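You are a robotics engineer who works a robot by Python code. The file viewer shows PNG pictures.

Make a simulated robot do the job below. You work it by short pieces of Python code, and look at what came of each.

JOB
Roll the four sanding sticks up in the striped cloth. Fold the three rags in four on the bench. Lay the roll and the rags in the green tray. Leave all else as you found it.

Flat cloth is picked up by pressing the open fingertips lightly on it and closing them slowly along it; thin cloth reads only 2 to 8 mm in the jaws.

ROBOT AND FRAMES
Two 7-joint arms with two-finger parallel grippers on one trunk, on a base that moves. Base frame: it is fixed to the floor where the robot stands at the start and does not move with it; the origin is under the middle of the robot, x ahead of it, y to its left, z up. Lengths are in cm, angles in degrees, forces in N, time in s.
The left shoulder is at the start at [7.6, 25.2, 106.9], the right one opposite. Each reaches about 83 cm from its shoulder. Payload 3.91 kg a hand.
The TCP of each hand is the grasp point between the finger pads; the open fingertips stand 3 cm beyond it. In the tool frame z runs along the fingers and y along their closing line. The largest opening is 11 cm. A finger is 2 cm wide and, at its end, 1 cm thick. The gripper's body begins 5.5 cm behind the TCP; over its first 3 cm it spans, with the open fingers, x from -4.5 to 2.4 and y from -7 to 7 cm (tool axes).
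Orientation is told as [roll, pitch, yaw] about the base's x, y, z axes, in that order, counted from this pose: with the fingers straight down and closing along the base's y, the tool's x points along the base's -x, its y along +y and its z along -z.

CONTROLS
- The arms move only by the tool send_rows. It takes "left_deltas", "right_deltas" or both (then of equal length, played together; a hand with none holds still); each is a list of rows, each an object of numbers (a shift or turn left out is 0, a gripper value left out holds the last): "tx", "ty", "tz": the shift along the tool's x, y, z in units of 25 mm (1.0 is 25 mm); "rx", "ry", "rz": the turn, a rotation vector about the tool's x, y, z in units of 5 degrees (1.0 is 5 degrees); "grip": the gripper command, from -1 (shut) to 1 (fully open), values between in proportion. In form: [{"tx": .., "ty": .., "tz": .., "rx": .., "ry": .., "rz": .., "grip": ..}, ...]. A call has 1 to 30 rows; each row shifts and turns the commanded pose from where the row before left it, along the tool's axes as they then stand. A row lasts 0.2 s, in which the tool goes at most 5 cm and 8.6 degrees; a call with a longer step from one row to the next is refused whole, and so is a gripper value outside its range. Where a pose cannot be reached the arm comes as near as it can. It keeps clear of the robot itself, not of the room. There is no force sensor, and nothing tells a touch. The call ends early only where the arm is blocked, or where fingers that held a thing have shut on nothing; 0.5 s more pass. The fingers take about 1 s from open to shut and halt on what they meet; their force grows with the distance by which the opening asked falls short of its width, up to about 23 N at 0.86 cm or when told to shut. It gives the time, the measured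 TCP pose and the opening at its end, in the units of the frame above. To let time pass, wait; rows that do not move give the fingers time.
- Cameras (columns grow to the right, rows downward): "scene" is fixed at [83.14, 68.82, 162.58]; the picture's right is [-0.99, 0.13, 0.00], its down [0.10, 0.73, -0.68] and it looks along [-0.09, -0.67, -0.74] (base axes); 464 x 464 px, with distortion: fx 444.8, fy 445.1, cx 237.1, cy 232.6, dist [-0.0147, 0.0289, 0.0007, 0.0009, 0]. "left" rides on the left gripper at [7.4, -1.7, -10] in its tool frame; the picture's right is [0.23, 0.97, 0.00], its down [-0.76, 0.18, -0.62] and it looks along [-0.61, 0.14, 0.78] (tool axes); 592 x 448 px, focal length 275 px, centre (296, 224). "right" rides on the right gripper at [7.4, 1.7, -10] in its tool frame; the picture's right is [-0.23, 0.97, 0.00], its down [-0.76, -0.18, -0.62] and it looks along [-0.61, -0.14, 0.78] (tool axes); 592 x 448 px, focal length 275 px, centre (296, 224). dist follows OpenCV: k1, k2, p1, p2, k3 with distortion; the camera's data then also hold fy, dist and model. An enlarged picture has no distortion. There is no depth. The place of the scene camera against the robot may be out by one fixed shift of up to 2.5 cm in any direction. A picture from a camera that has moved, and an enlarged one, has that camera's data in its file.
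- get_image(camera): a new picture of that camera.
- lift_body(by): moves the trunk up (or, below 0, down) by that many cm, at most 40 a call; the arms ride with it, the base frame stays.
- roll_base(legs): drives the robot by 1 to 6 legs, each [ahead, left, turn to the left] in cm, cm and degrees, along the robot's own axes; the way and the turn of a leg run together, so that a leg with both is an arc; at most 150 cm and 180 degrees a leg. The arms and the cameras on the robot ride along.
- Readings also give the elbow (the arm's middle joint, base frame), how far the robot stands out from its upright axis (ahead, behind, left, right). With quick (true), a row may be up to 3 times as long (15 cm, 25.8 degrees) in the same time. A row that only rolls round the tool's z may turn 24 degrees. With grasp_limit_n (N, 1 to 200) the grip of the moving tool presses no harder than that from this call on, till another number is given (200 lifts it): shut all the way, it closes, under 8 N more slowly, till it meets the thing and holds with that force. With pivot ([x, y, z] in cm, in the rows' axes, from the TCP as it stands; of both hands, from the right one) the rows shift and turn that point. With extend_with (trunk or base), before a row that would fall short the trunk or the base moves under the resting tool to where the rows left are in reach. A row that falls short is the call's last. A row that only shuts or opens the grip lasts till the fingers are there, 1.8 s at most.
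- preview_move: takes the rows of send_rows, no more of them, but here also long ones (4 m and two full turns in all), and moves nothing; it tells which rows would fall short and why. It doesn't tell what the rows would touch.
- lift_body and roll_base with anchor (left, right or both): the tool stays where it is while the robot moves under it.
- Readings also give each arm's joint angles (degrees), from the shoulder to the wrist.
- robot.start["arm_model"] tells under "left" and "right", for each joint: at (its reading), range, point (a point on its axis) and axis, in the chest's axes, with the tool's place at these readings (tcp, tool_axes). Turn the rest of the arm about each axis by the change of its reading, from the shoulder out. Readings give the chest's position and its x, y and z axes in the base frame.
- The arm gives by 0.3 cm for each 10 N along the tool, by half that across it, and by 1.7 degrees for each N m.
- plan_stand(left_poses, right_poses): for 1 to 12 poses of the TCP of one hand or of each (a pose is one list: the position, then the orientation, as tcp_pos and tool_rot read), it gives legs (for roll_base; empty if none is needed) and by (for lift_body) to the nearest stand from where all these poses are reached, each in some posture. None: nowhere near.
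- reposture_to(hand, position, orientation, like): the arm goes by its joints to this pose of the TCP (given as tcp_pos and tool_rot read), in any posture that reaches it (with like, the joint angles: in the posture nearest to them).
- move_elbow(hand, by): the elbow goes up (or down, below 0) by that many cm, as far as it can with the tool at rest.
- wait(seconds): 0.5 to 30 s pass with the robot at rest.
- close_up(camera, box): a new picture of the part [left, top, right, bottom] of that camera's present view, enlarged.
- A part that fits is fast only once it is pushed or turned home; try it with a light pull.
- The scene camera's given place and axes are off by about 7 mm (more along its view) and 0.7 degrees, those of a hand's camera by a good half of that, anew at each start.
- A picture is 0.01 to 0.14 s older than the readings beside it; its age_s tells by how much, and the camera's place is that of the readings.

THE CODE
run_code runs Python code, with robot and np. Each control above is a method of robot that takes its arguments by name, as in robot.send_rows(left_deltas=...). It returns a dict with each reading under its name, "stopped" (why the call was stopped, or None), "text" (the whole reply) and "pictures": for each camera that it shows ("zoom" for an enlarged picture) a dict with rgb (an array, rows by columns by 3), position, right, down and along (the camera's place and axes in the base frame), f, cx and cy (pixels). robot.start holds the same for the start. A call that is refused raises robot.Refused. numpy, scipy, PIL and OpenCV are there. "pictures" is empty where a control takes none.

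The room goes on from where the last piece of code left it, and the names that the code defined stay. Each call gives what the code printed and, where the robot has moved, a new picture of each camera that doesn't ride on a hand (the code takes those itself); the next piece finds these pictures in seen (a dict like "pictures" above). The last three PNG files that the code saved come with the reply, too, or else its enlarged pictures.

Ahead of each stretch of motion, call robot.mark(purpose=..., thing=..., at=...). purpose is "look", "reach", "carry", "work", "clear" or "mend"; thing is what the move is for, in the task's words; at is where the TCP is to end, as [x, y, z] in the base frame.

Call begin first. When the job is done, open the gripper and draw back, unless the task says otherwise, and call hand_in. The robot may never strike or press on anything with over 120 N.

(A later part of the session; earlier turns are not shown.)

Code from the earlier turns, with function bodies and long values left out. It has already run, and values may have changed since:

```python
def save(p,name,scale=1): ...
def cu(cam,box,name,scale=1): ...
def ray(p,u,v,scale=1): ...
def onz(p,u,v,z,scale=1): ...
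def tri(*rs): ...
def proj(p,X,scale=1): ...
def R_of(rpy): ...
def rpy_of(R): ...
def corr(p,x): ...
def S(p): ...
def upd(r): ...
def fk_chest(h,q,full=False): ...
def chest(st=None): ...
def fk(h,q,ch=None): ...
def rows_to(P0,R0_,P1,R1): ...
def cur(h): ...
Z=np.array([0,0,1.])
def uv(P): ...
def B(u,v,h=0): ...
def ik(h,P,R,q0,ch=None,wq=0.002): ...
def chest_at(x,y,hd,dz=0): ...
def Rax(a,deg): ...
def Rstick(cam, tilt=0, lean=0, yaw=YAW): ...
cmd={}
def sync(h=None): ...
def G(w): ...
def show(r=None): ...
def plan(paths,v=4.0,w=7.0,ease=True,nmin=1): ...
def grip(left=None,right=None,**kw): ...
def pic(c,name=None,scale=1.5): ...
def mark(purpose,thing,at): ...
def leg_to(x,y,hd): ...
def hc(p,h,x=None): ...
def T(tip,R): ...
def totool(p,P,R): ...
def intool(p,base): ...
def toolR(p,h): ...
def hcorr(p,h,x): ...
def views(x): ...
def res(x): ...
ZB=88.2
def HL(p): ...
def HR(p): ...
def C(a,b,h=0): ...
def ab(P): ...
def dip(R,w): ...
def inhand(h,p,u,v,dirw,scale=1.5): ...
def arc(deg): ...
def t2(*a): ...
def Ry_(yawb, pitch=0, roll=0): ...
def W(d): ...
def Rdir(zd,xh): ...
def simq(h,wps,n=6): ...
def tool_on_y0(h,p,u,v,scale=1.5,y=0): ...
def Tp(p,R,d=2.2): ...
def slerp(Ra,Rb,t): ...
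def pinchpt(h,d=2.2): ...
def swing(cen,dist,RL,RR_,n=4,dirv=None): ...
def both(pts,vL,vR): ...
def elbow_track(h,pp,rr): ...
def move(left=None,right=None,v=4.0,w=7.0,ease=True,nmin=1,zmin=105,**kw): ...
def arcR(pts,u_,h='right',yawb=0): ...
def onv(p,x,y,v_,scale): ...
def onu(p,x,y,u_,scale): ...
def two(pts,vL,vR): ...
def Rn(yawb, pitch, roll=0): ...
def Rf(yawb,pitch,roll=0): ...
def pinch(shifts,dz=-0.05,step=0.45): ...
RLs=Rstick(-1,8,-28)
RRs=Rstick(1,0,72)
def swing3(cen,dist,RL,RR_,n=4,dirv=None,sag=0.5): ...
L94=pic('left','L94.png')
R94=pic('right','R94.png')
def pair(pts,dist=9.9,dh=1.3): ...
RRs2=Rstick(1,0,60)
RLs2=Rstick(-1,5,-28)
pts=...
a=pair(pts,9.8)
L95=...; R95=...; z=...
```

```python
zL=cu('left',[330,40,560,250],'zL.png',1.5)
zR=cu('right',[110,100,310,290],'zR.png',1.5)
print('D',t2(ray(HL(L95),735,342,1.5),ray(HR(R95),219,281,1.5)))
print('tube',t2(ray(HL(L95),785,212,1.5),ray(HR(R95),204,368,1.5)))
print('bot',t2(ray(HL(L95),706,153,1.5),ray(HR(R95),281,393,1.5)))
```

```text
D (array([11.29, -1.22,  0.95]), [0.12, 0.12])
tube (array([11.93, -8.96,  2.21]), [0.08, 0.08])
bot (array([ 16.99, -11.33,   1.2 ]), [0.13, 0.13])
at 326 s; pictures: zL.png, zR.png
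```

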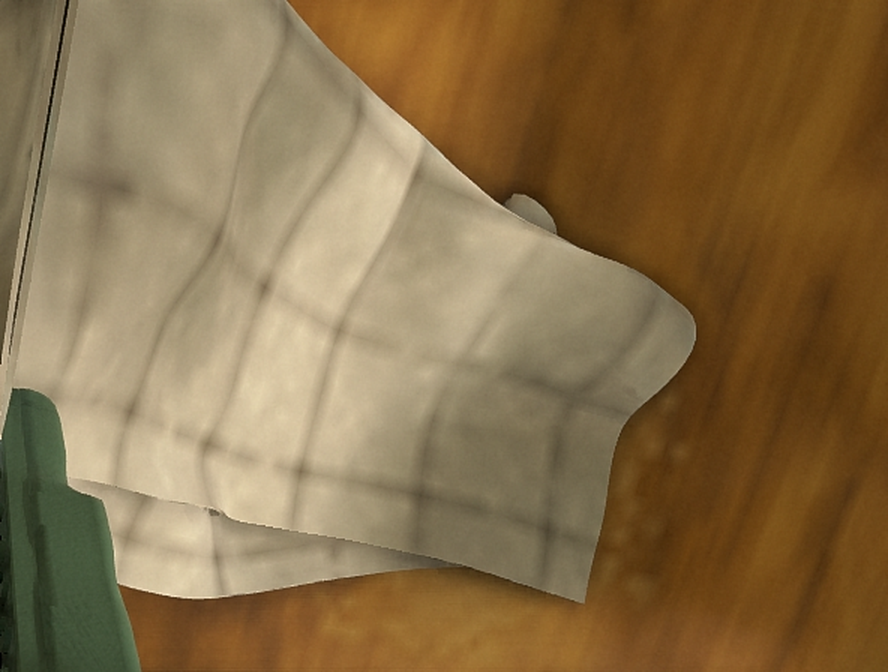

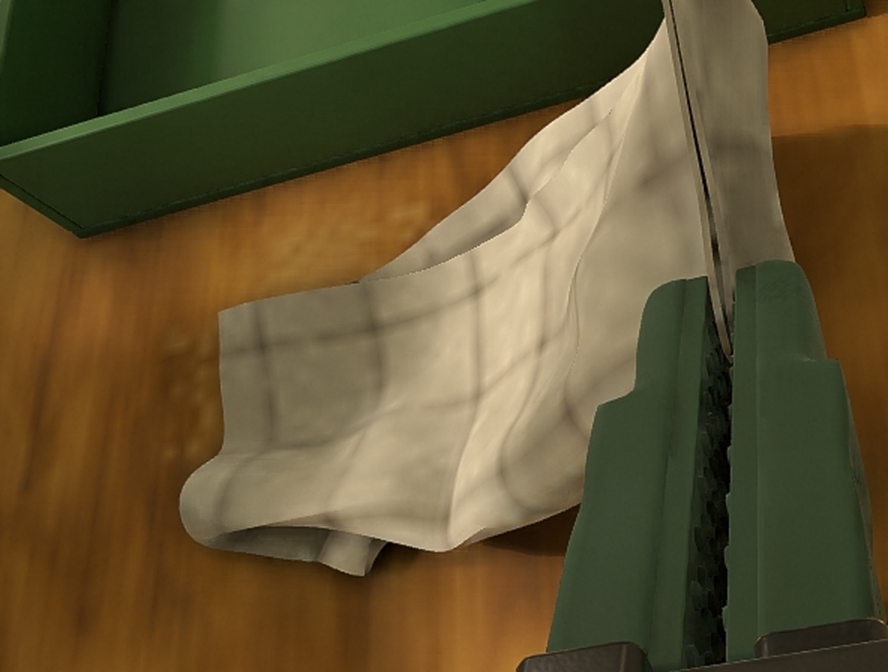

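```python
RLt=Rstick(-1,10,-22);RRt=Rstick(1,0,85)
wl=[(T(B(26,-3,18.5),RLs),RLs),(T(B(20,-6,28),RLs),RLs),(T(B(17,-10,37),RLt),RLt)]
wr=[(T(B(26,-12.7,18.5),RRs),RRs),(T(B(20,-14.8,24),RRs),RRs),(T(B(17,-16,29.3),RRt),RRt)]
if move(left=wl,right=wr,v=2.5,dry=True):
    mark('mend','grey rag',wl[-1][0])
    move(left=wl,right=wr,v=2.5,zmin=100)
    robot.wait(seconds=0.6)
    L96=pic('left','L96.png');R96=pic('right','R96.png');z=cu('scene',[200,50,350,200],'z.png',2)
```

```text
left elbow min z 109.7 end [ 52.  18. 125.] q [153.  25. -65.  78. -64. 106. -23.]
right elbow min z 103.4 end [ 45. -62. 105.] q [113.  38. -57. 110. -55.  39. -28.]
PREVIEW 15 rows: every row is in reach
left 15 rows; err [-0.05  0.06 -0.23] 0.41 uvh [16.46 -8.83 39.51] w 0.3
right 15 rows; err [-0.01  0.08  0.31] 0.59 uvh [ 16.98 -18.91  29.87] w 0.3
elbows [ 52.  18. 124.] [ 45. -62. 105.]
at 331 s; pictures: scene, L96.png, R96.png, z.png
```

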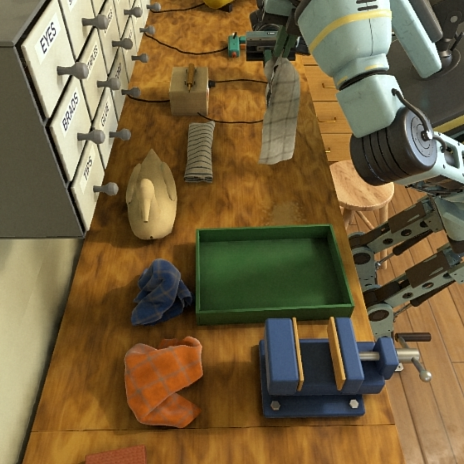

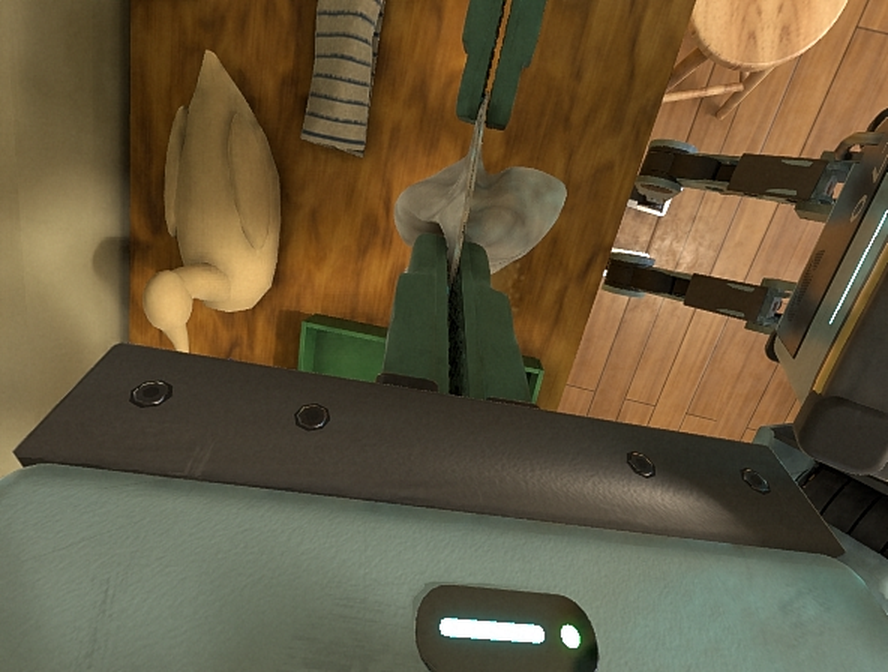

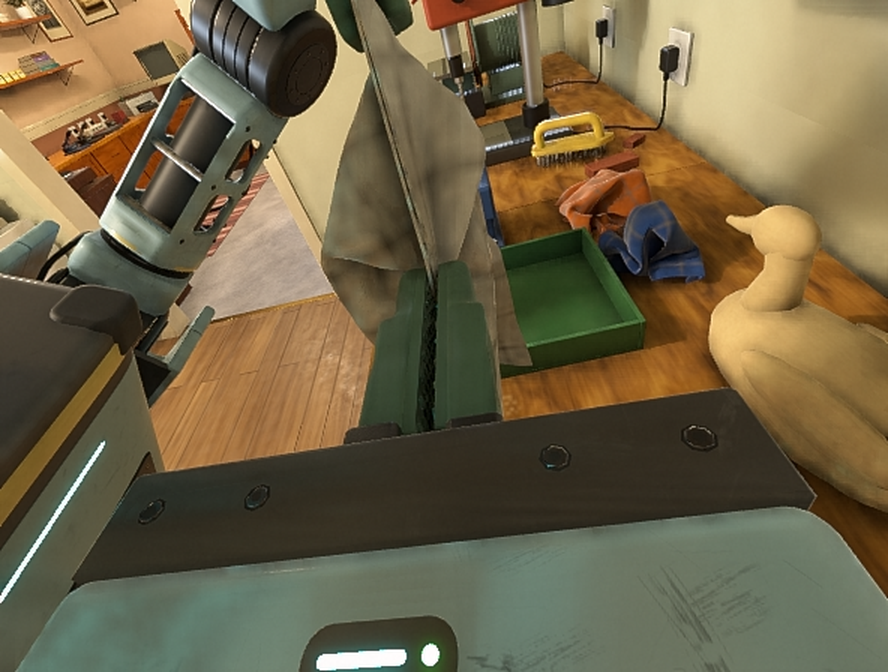

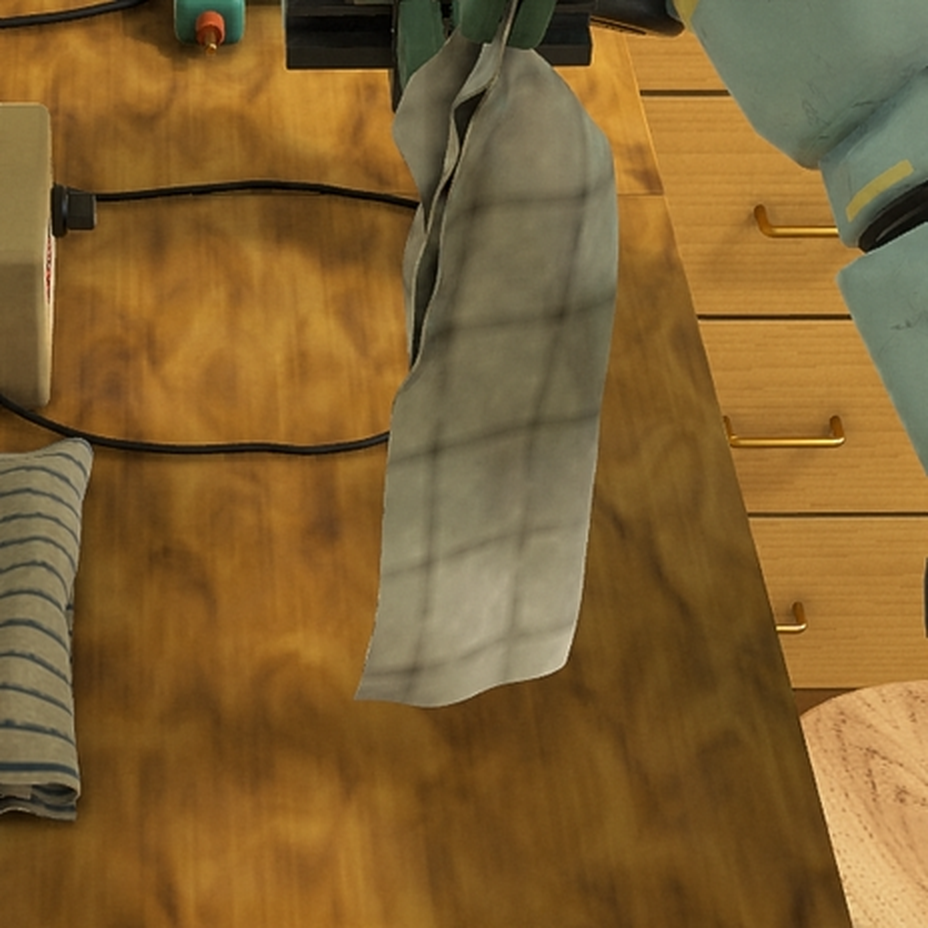

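```python
RLh=Ry_(180,14,-22)
RRl=Rdir([0.4,0.85,-0.45],[0,0,1])
RLm=slerp(RLt,RLh,0.2);RRm=slerp(RRt,RRl,0.4)
wl=[(T(B(17,-10.1,36.8),RLt),RLt),(T(B(18.5,-10.5,37),RLm),RLm),(T(B(24,-14,38),RLh),RLh)]
wr=[(T(B(17,-16,29.4),RRt),RRt,2.5),(T(B(17,-24,27),RRm),RRm,4),(T(B(18,-27,18),RRl),RRl,5)]
simq('left',wl);simq('right',wr)
print(move(left=wl,right=wr,v=2.5,dry=True))
```

```text
left [152.  25. -65.  79. -65. 106. -23.] 0.0 elb [ 3. 18. 36.] wr [13. -2. 57.]
left [154.  24. -67.  76. -65. 104.  -8.] 0.0 elb [ 3. 18. 37.] wr [15. -2. 57.]
left [159.  15. -78.  59. -64.  99.  53.] 0.0 elb [ 3. 13. 39.] wr [19. -6. 58.]
right [113.  38. -57. 110. -54.  38. -28.] 0.0 elb [  5. -62.  16.] wr [ 17. -38.  31.]
right [116.  54. -59. 118. -58.  41. -19.] 0.0 elb [ -1. -69.  18.] wr [ 13. -45.  32.]
right [120.  61. -70. 129. -85.  40.   6.] 0.0 elb [ -4. -71.  19.] wr [ 10. -45.  28.]
left elbow min z 124.3 end [ 51.  12. 127.] q [159.  15. -78.  59. -64.  99.  53.]
right elbow min z 105.0 end [ 35. -71. 107.] q [119.  61. -70. 129. -85.  40.   6.]
PREVIEW 17 rows: every row is in reach
True
at 333 s; pictures: scene
```

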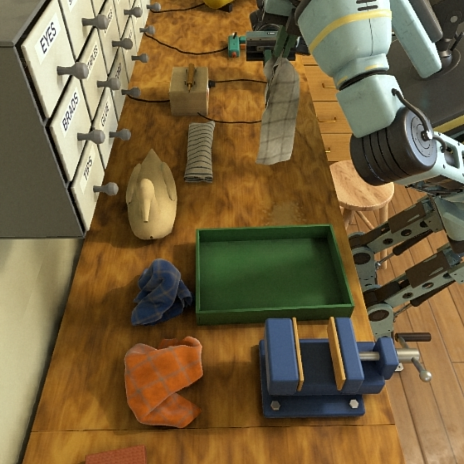

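```python
mark('mend','grey rag',wr[-1][0])
move(left=wl,right=wr,v=2.5,zmin=100)
robot.wait(seconds=0.6)
L97=pic('left','L97.png');R97=pic('right','R97.png');z=cu('scene',[170,40,330,200],'z.png',2)
```

```text
left 17 rows; err [-0.02  0.21  0.12] 0.2 uvh [ 23.28 -12.67  40.82] w 0.3
right 17 rows; err [-0.01 -0.04 -0.01] 0.23 uvh [ 16.84 -29.49  19.29] w 5.03
elbows [ 51.  13. 127.] [ 35. -71. 108.]
at 339 s; pictures: scene, L97.png, R97.png, z.png
```

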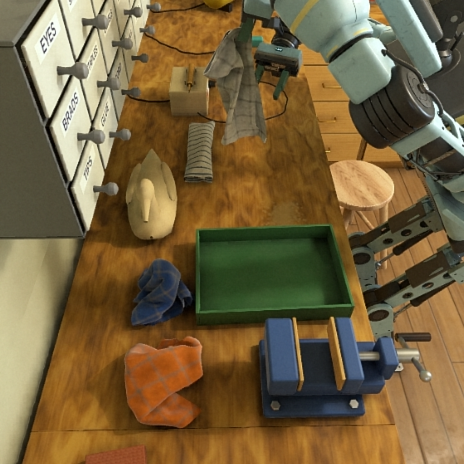

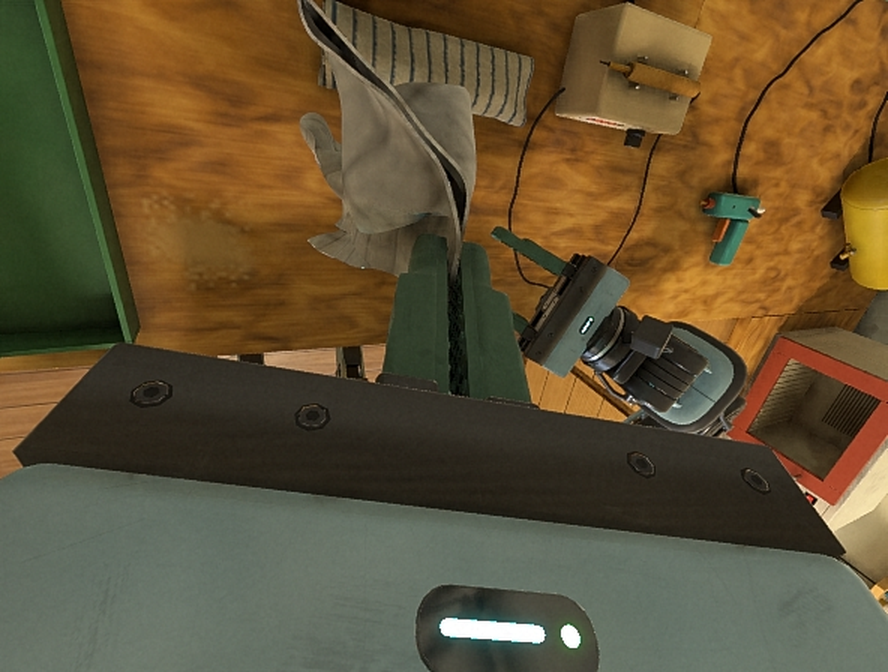

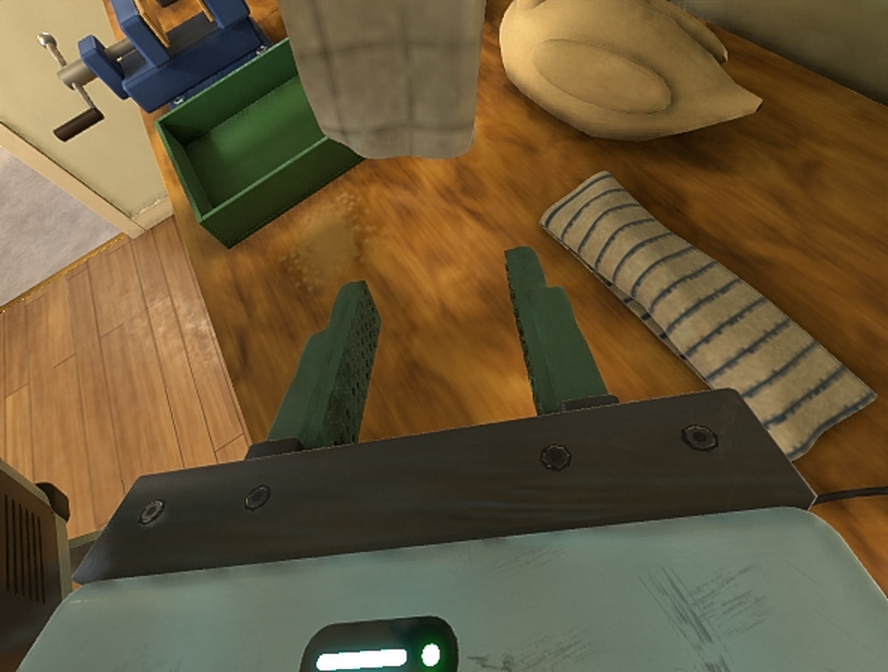

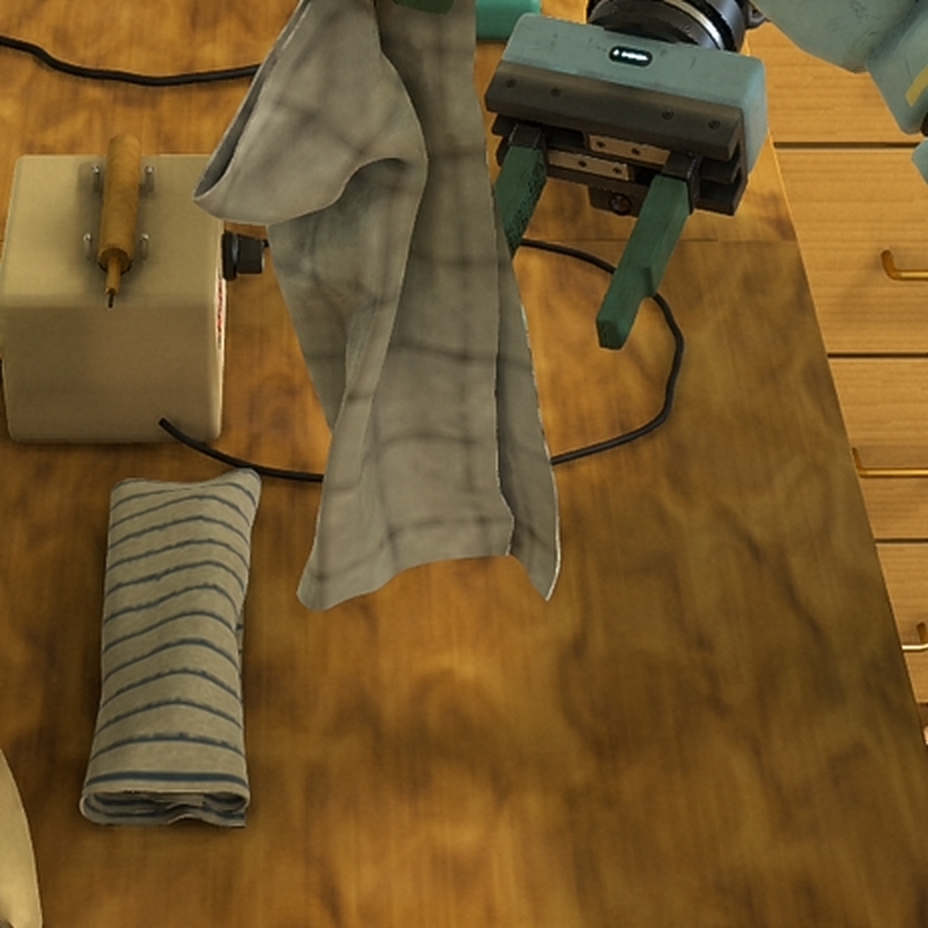

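```python
zL=cu('left',[180,40,330,200],'zL.png',1.5)
z2=cu('scene',[210,95,280,165],'z2.png',2)
print('D',t2(ray(S(z),547,600,2),ray(HL(L97),308,240,1.5)))
print('C',t2(ray(S(z),510,553,2),ray(HL(L97),336,226,1.5)))
print('fl',t2(ray(S(z),312,608,2),ray(HL(L97),308,116,1.5)))
print('mid',t2(ray(S(z),195,195,2),ray(HL(L97),300,0,1.5)))
```

```text
D (array([ 18.56, -12.4 ,  14.33]), [0.1, 0.1])
C (array([ 19.96, -14.6 ,  14.98]), [0.07, 0.07])
fl (array([ 27.9 , -12.55,  13.89]), [0.01, 0.01])
mid (array([31.43, -9.64, 32.75]), [0.15, 0.15])
at 339 s; pictures: zL.png, z2.png
```

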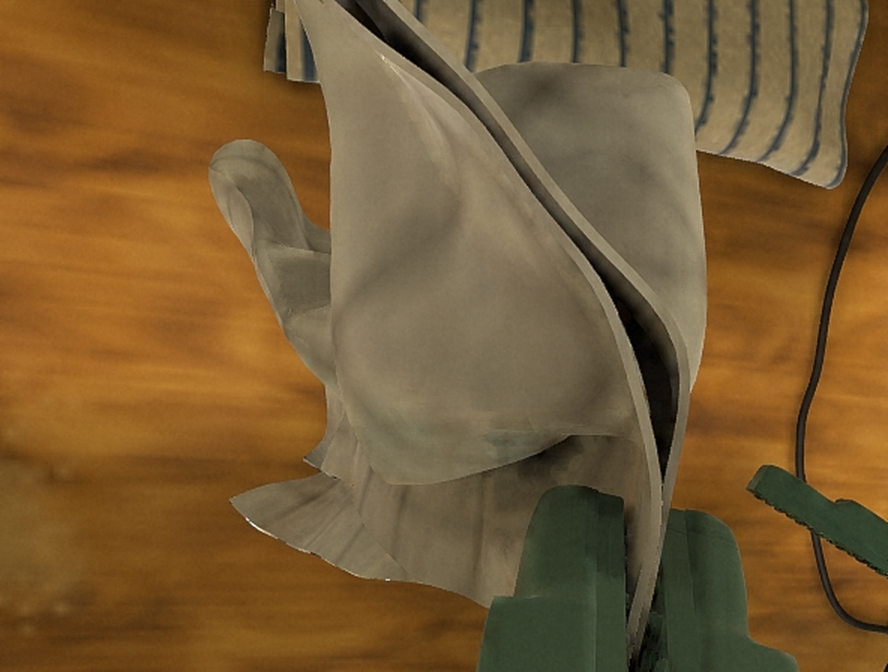

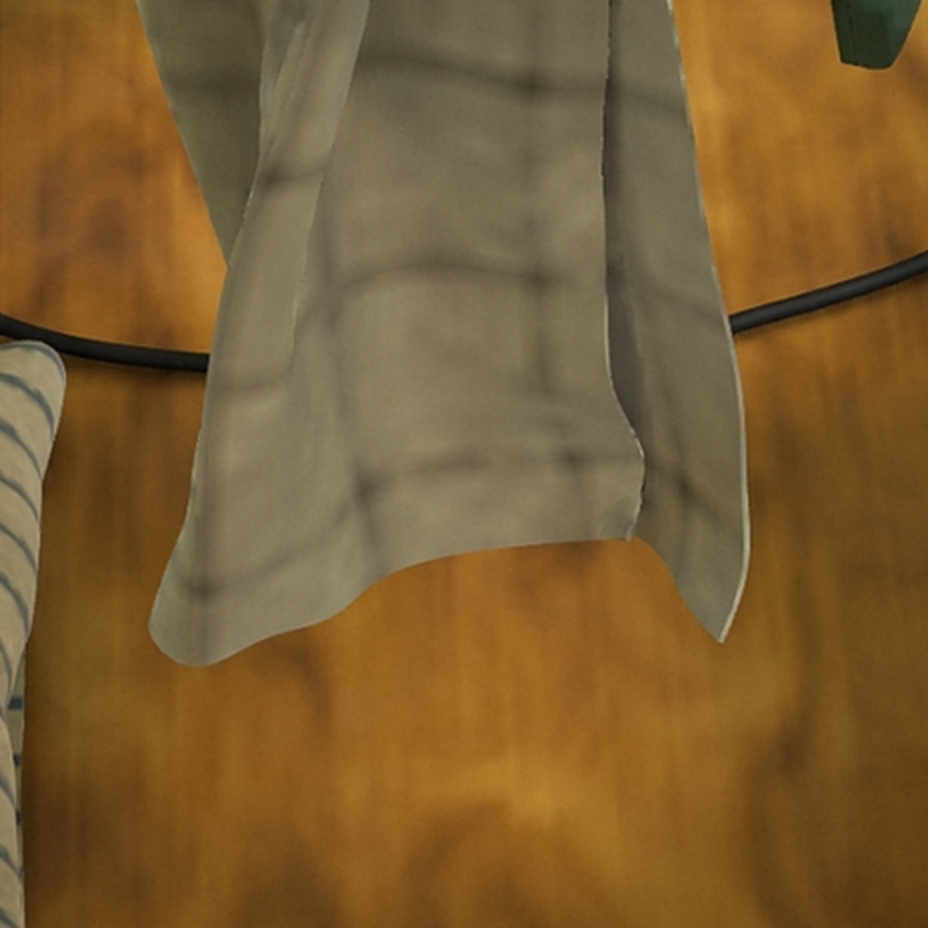

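```python
P0=pinchpt('left',3);Q=Rax(Z,92);P1=B(23,-11,39.5)
RLh2=Q@cmd['left'][1]
C1=P1+Q@(B(19.96,-14.6,14.98)-P0);D1=P1+Q@(B(18.56,-12.4,14.33)-P0);print(uv(C1),uv(D1))
RRg=Rdir([0.58,0.81,-0.3],[0,0,1]);zg=RRg[:,2]
tipr=C1+2.2*zg+2.2*Z
wl=[(T((P0+P1)/2,Rax(Z,46)@cmd['left'][1]),Rax(Z,46)@cmd['left'][1]),(T(P1,RLh2),RLh2)]
wr=[(T((pinchpt('right',3)+tipr-10*zg)/2,slerp(RRl,RRg,.5)),slerp(RRl,RRg,.5),6),(T(tipr-10*zg,RRg),RRg,7)]
simq('left',wl);simq('right',wr)
print(move(left=wl,right=wr,v=2.5,dry=True))
```

```text
[ 23.74 -15.02  16.48] [ 21.59 -16.49  15.83]
left [168.  14. -88.  66. -71.  99.  99.] 0.0 elb [-0. 12. 43.] wr [ 14. -10.  59.]
left [169.   4. -91.  55. -78. 114. 137.] 0.46 elb [-0.  6. 44.] wr [ 15. -16.  59.]
right [ 122.   57.  -73.  131. -104.   38.   27.] 0.0 elb [ -2. -70.  20.] wr [  8. -42.  27.]
right [ 120.   50.  -70.  133. -123.   43.   45.] 0.0 elb [  1. -67.  19.] wr [  7. -38.  27.]
left elbow min z 128.0 end [ 47.   6. 132.] q [169.   4. -91.  55. -78. 114. 137.]
right elbow min z 107.2 end [ 40. -67. 107.] q [ 119.   50.  -70.  133. -123.   43.   45.]
PREVIEW 16 rows: left hand would fall short: row 14, 15 (row 14: the arm would meet the robot's body; short by 0.1 cm and 5.0 degrees; the last pose is in reach with the trunk moved by 5.0 cm; with extend_with the robot looks for a place from which the rows are in reach)
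False
at 339 s; pictures: scene
```

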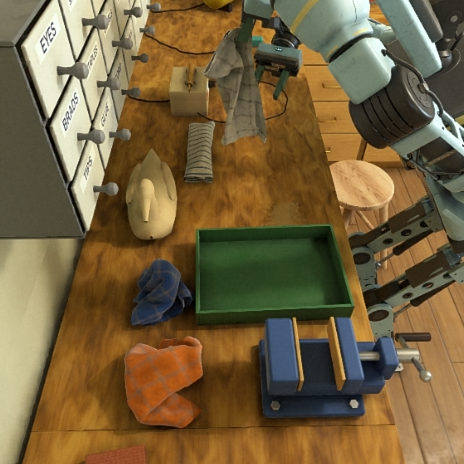

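```python
RLh2=Rstick(1,16,-14);P1=B(23,-11,38.5)
C1=P1+Q@(B(19.96,-14.6,14.98)-P0);tipr=C1+2.2*zg+2.2*Z
wl=[(T(P1,RLh2),RLh2)];wr=[(T(tipr-11*zg,RRg),RRg,7)]
simq('left',wl);simq('right',wr)
if move(left=wl,right=wr,v=2.5,dry=True):
    mark('reach','grey rag',wr[-1][0])
    move(left=wl,right=wr,v=2.5,w=6,zmin=100)
    robot.wait(seconds=0.6)
    L98=pic('left','L98.png');R98=pic('right','R98.png');z=cu('scene',[190,60,310,180],'z.png',2)
```

```text
left [167.  17. -91.  62. -58.  99. 140.] 0.0 elb [-0. 14. 42.] wr [17. -6. 59.]
right [ 118.   52.  -69.  134. -123.   42.   45.] 0.0 elb [  0. -68.  19.] wr [  7. -39.  27.]
left elbow min z 127.7 end [ 48.  14. 130.] q [167.  17. -91.  62. -58.  99. 140.]
right elbow min z 106.8 end [ 39. -68. 107.] q [ 118.   52.  -70.  134. -123.   42.   45.]
PREVIEW 15 rows: every row is in reach
left 17 rows; err [0.   0.19 0.02] 0.55 uvh [ 22.18 -10.09  41.32] w 0.3
right 17 rows; err [ 0.   -0.02  0.07] 0.52 uvh [ 17.17 -24.23  21.15] w 6.92
elbows [ 49.  14. 130.] [ 39. -68. 107.]
at 344 s; pictures: scene, L98.png, R98.png, z.png
```

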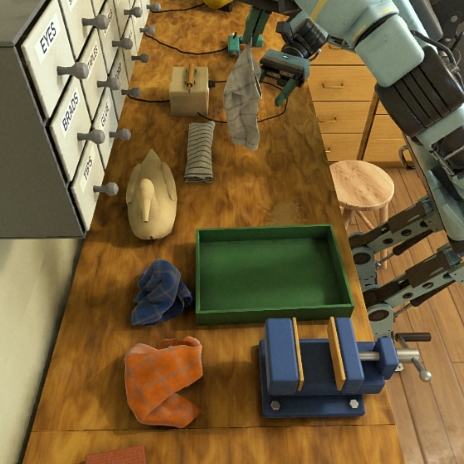

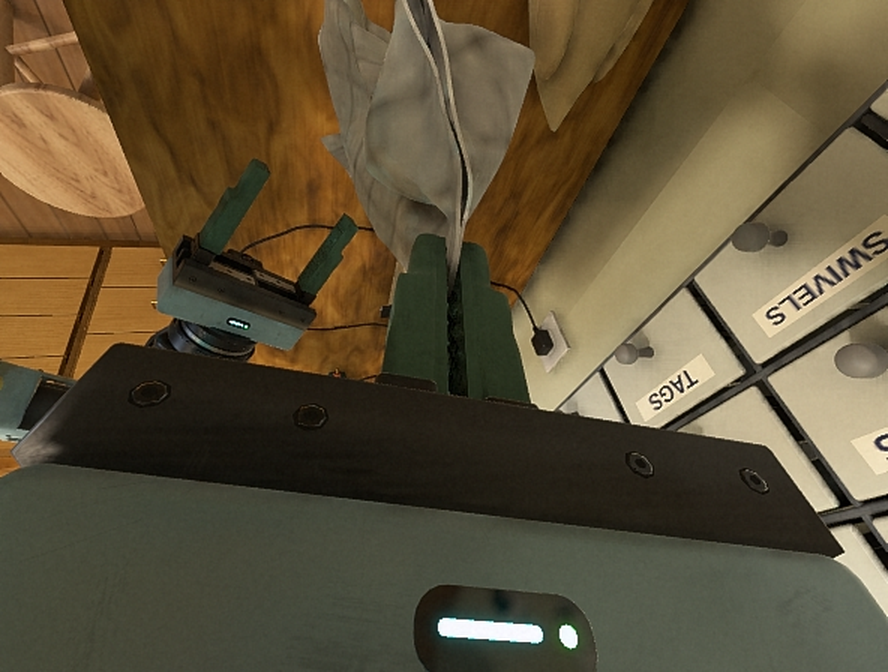

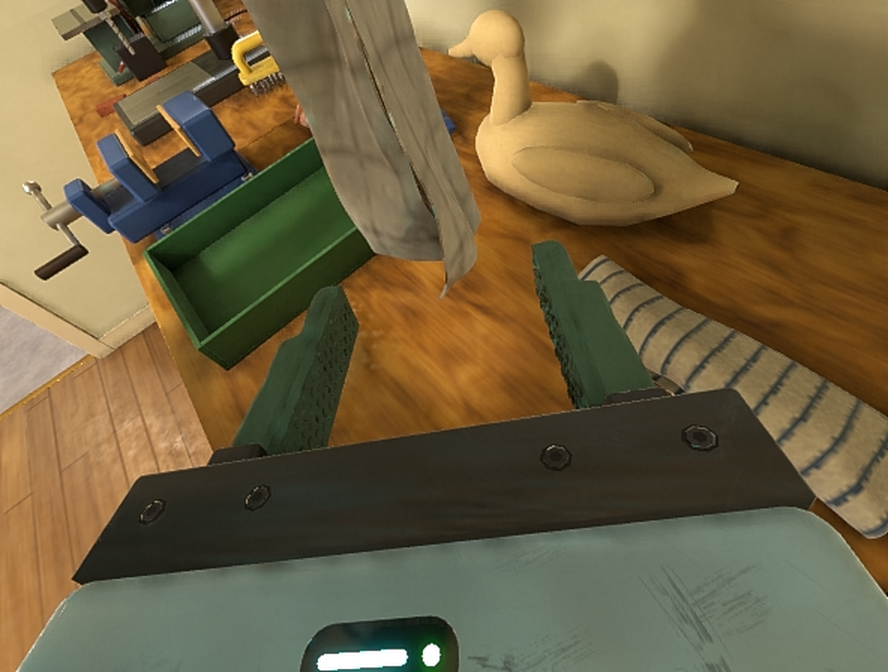

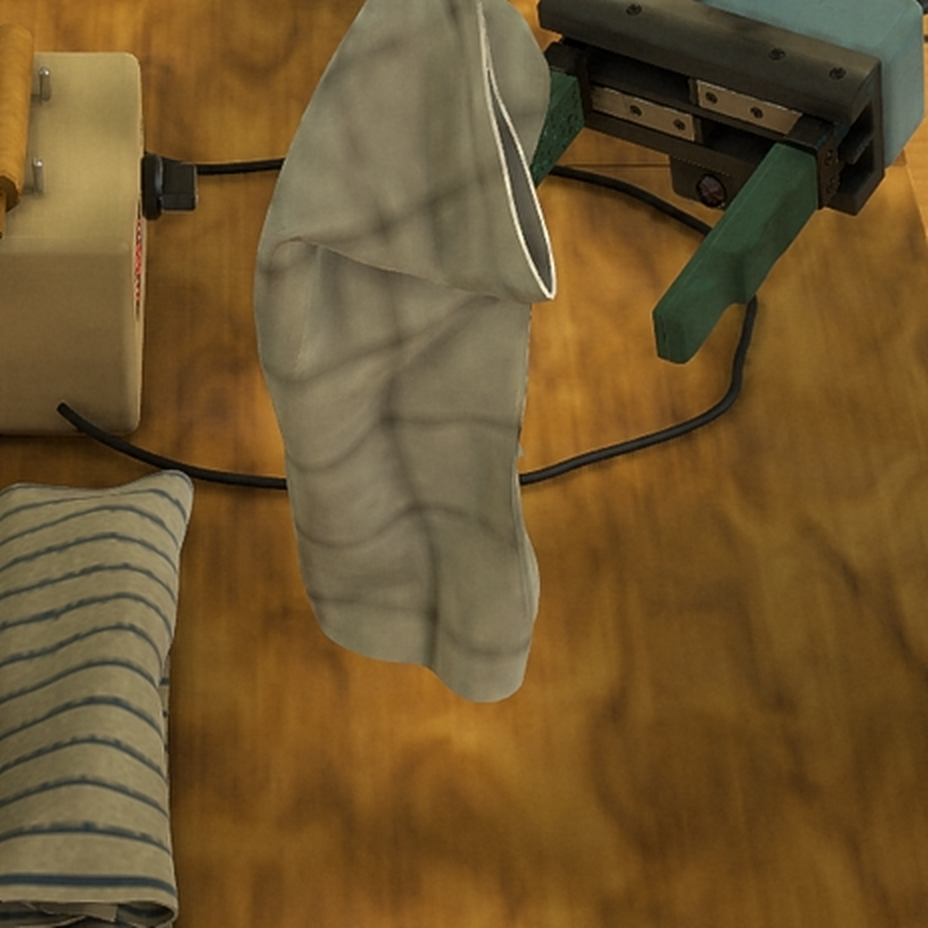

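```python
zR=cu('right',[220,80,360,220],'zR.png',1.5)
zL=cu('left',[180,40,300,180],'zL.png',1.5)
print('D',t2(ray(HR(R98),442,297,1.5),ray(HL(L98),321,138,1.5)))
print('C',t2(ray(HR(R98),441,261,1.5),ray(HL(L98),337,132,1.5)))
print(uv(pinchpt('right',3)))
```

```text
D (array([ 19.82, -19.36,  16.6 ]), [0.2, 0.2])
C (array([ 20.92, -18.27,  17.46]), [0.17, 0.17])
[ 18.83 -21.87  20.22]
at 344 s; pictures: zR.png, zL.png
```

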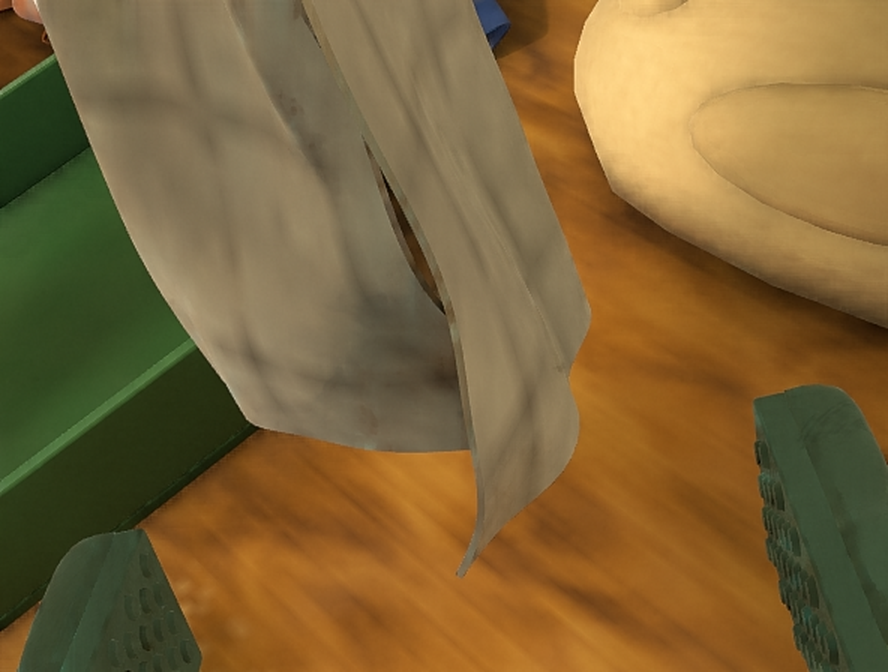

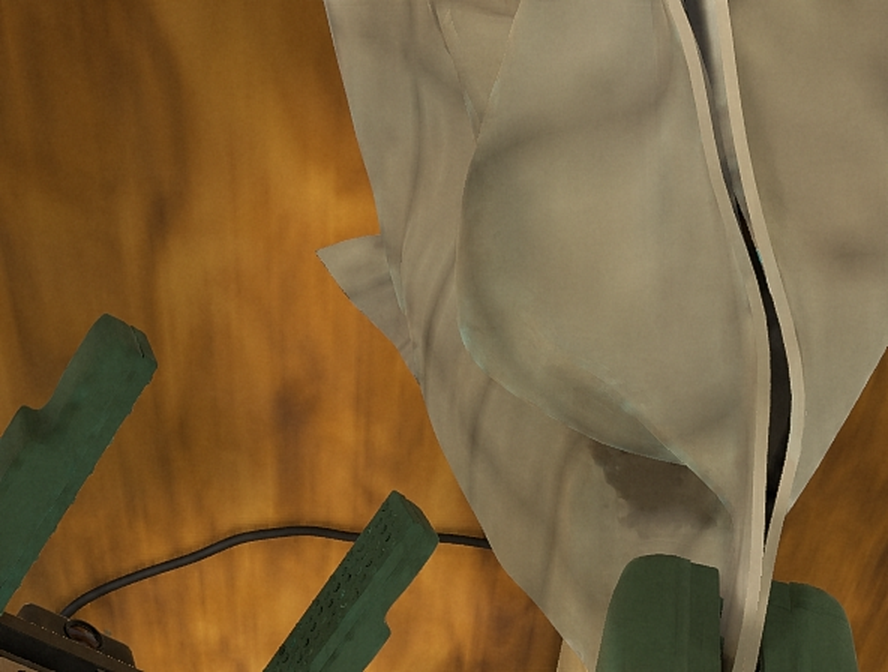

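```python
print('D',t2(ray(HR(zR),460,576,1.5),ray(HL(zL),316,252,1.5)))
for px in [(380,235),(400,300),(412,345),(420,385),(480,530)]: print('L',px,[uv(onz(HL(zL),*px,ZB+h,1.5)).round(1).tolist() for h in (16.5,18.5)])
for px in [(470,450),(380,450),(255,427),(577,440),(590,320)]: print('R',px,[uv(onz(HR(zR),*px,ZB+h,1.5)).round(1).tolist() for h in (15,16,17)])
print('edgeD',t2(ray(HR(zR),452,330,1.5),ray(HL(zL),420,385,1.5)))
print('flute',t2(ray(HR(zR),255,427,1.5),ray(S(z),500,700,2)))
```

```text
D (array([ 19.7 , -19.43,  16.58]), [0.14, 0.14])
L (380, 235) [[21.1, -18.8, 16.5], [20.9, -17.7, 18.5]]
L (400, 300) [[21.6, -20.5, 16.5], [21.4, -19.3, 18.5]]
L (412, 345) [[22.0, -21.7, 16.5], [21.7, -20.4, 18.5]]
L (420, 385) [[22.2, -22.9, 16.5], [22.0, -21.6, 18.5]]
L (480, 530) [[24.3, -27.8, 16.5], [23.9, -26.1, 18.5]]
R (470, 450) [[22.3, -16.1, 15.0], [21.8, -17.0, 16.0], [21.4, -17.9, 17.0]]
R (380, 450) [[21.2, -14.7, 15.0], [20.8, -15.7, 16.0], [20.4, -16.8, 17.0]]
R (255, 427) [[20.0, -12.2, 15.0], [19.7, -13.4, 16.0], [19.4, -14.6, 17.0]]
R (577, 440) [[23.7, -17.4, 15.0], [23.1, -18.3, 16.0], [22.6, -19.1, 17.0]]
R (590, 320) [[25.8, -15.3, 15.0], [25.2, -16.3, 16.0], [24.5, -17.3, 17.0]]
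edgeD (array([ 21.25, -19.74,  20.87]), [0.45, 0.45])
flute (array([ 20.68, -10.63,  13.6 ]), [0.25, 0.25])
at 344 s; pictures: none, as the robot has not moved
```

```python
tipr=B(22.5,-17.0,18.5)
mark('reach','grey rag',T(tipr,RRg))
move(right=[(T(tipr-3*zg,RRg),RRg,7.3),(T(tipr,RRg),RRg,7.3)],v=1.6,zmin=100)
R99=pic('right','R99.png')
grip(right=0)
L100=pic('left','L100.png');R100=pic('right','R100.png')
print(np.linalg.norm(pinchpt('left',3)-pinchpt('right',3)))
```

```text
right 6 rows; err [ 0.01 -0.01 -0.03] 0.52 uvh [ 20.84 -19.34  19.34] w 7.22
elbows [ 48.  14. 130.] [ 44. -64. 106.]
grip 0.3 0.3 None
20.886598574205436
at 347 s; pictures: scene, R99.png, L100.png, R100.png
```

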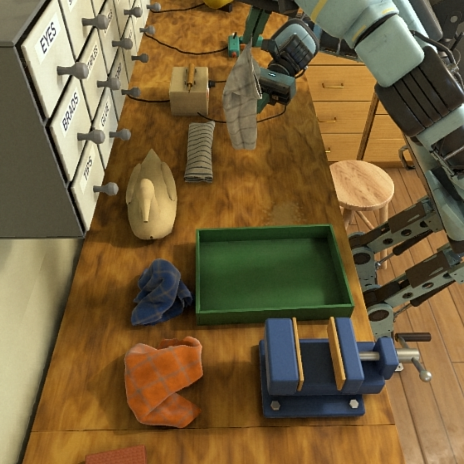

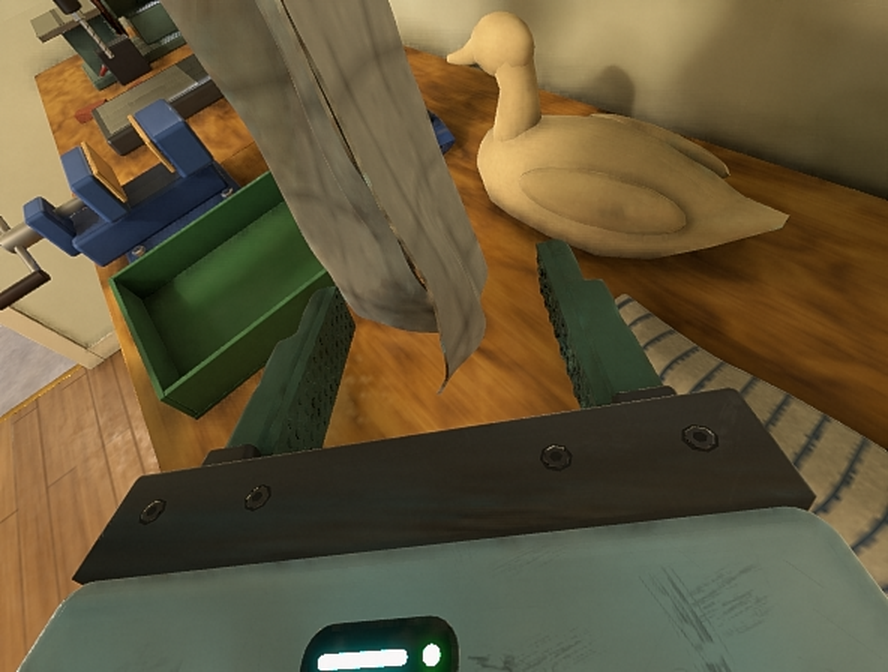

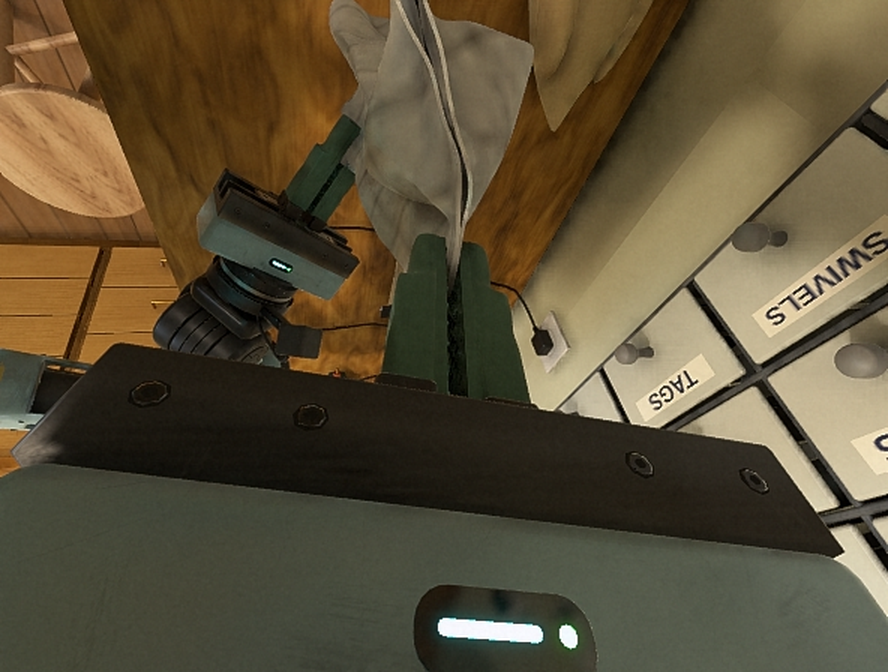

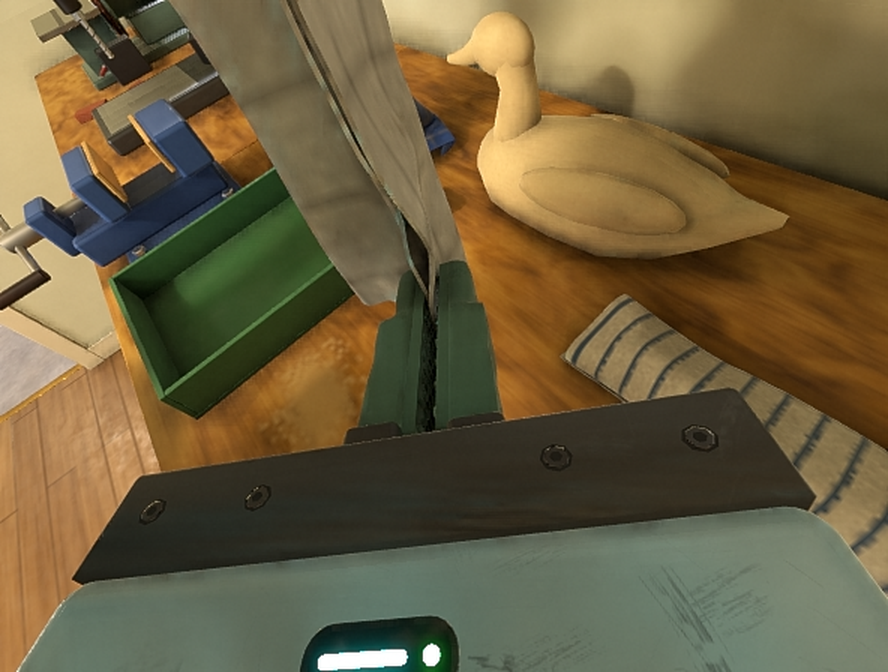

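```python
RLs=Rstick(1,5,-55);RRs=Rstick(1,8,10)
wl,wr=swing3(B(26.5,-26,17),20.7,RLs,RRs,sag=0.8)
simq('left',wl);simq('right',wr)
print(move(left=wl,right=wr,v=2.5,w=6,dry=True))
```

```text
left [160.  25. -89.  73. -56.  89. 143.] 0.0 elb [ 1. 18. 39.] wr [19. -2. 53.]
left [152.  32. -87.  81. -54.  77. 143.] 0.0 elb [ 3. 22. 34.] wr [21.  0. 47.]
left [142.  36. -86.  87. -52.  66. 140.] 0.0 elb [ 4. 24. 29.] wr [23.  2. 39.]
left [130.  37. -84.  89. -50.  56. 133.] 0.0 elb [ 5. 25. 23.] wr [25.  2. 30.]
right [126.  48. -76. 119. -96.  47.  12.] 0.0 elb [  2. -66.  21.] wr [ 14. -39.  29.]
right [130.  48. -76. 109. -80.  64. -10.] 0.0 elb [  2. -66.  23.] wr [ 17. -41.  33.]
right [135.  44. -78.  98. -75.  81. -25.] 0.0 elb [  3. -64.  26.] wr [ 21. -42.  36.]
right [140.  38. -83.  88. -76.  96. -37.] 0.0 elb [  4. -62.  28.] wr [ 23. -40.  38.]
left elbow min z 111.7 end [ 55.  24. 112.] q [130.  37. -84.  89. -50.  56. 133.]
right elbow min z 107.6 end [ 44. -62. 115.] q [138.  38. -80.  88. -78.  97. -37.]
PREVIEW 14 rows: every row is in reach
True
at 347 s; pictures: scene
```

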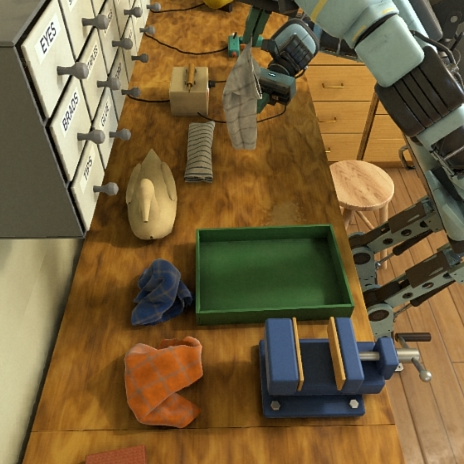

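```python
mark('work','grey rag',wl[-1][0])
move(left=wl,right=wr,v=2.5,w=6,zmin=106)
robot.wait(seconds=0.5)
L101=pic('left','L101.png');R101=pic('right','R101.png');z=cu('scene',[180,70,310,200],'z.png',2)
```

```text
left 14 rows; err [-0.12  0.12  0.07] 0.56 uvh [ 26.22 -13.08  18.78] w 0.3
right 14 rows; err [ 0.   -0.01 -0.03] 0.49 uvh [ 26.09 -36.89  19.9 ] w 0.3
elbows [ 55.  24. 110.] [ 44. -62. 117.]
at 351 s; pictures: scene, L101.png, R101.png, z.png
```

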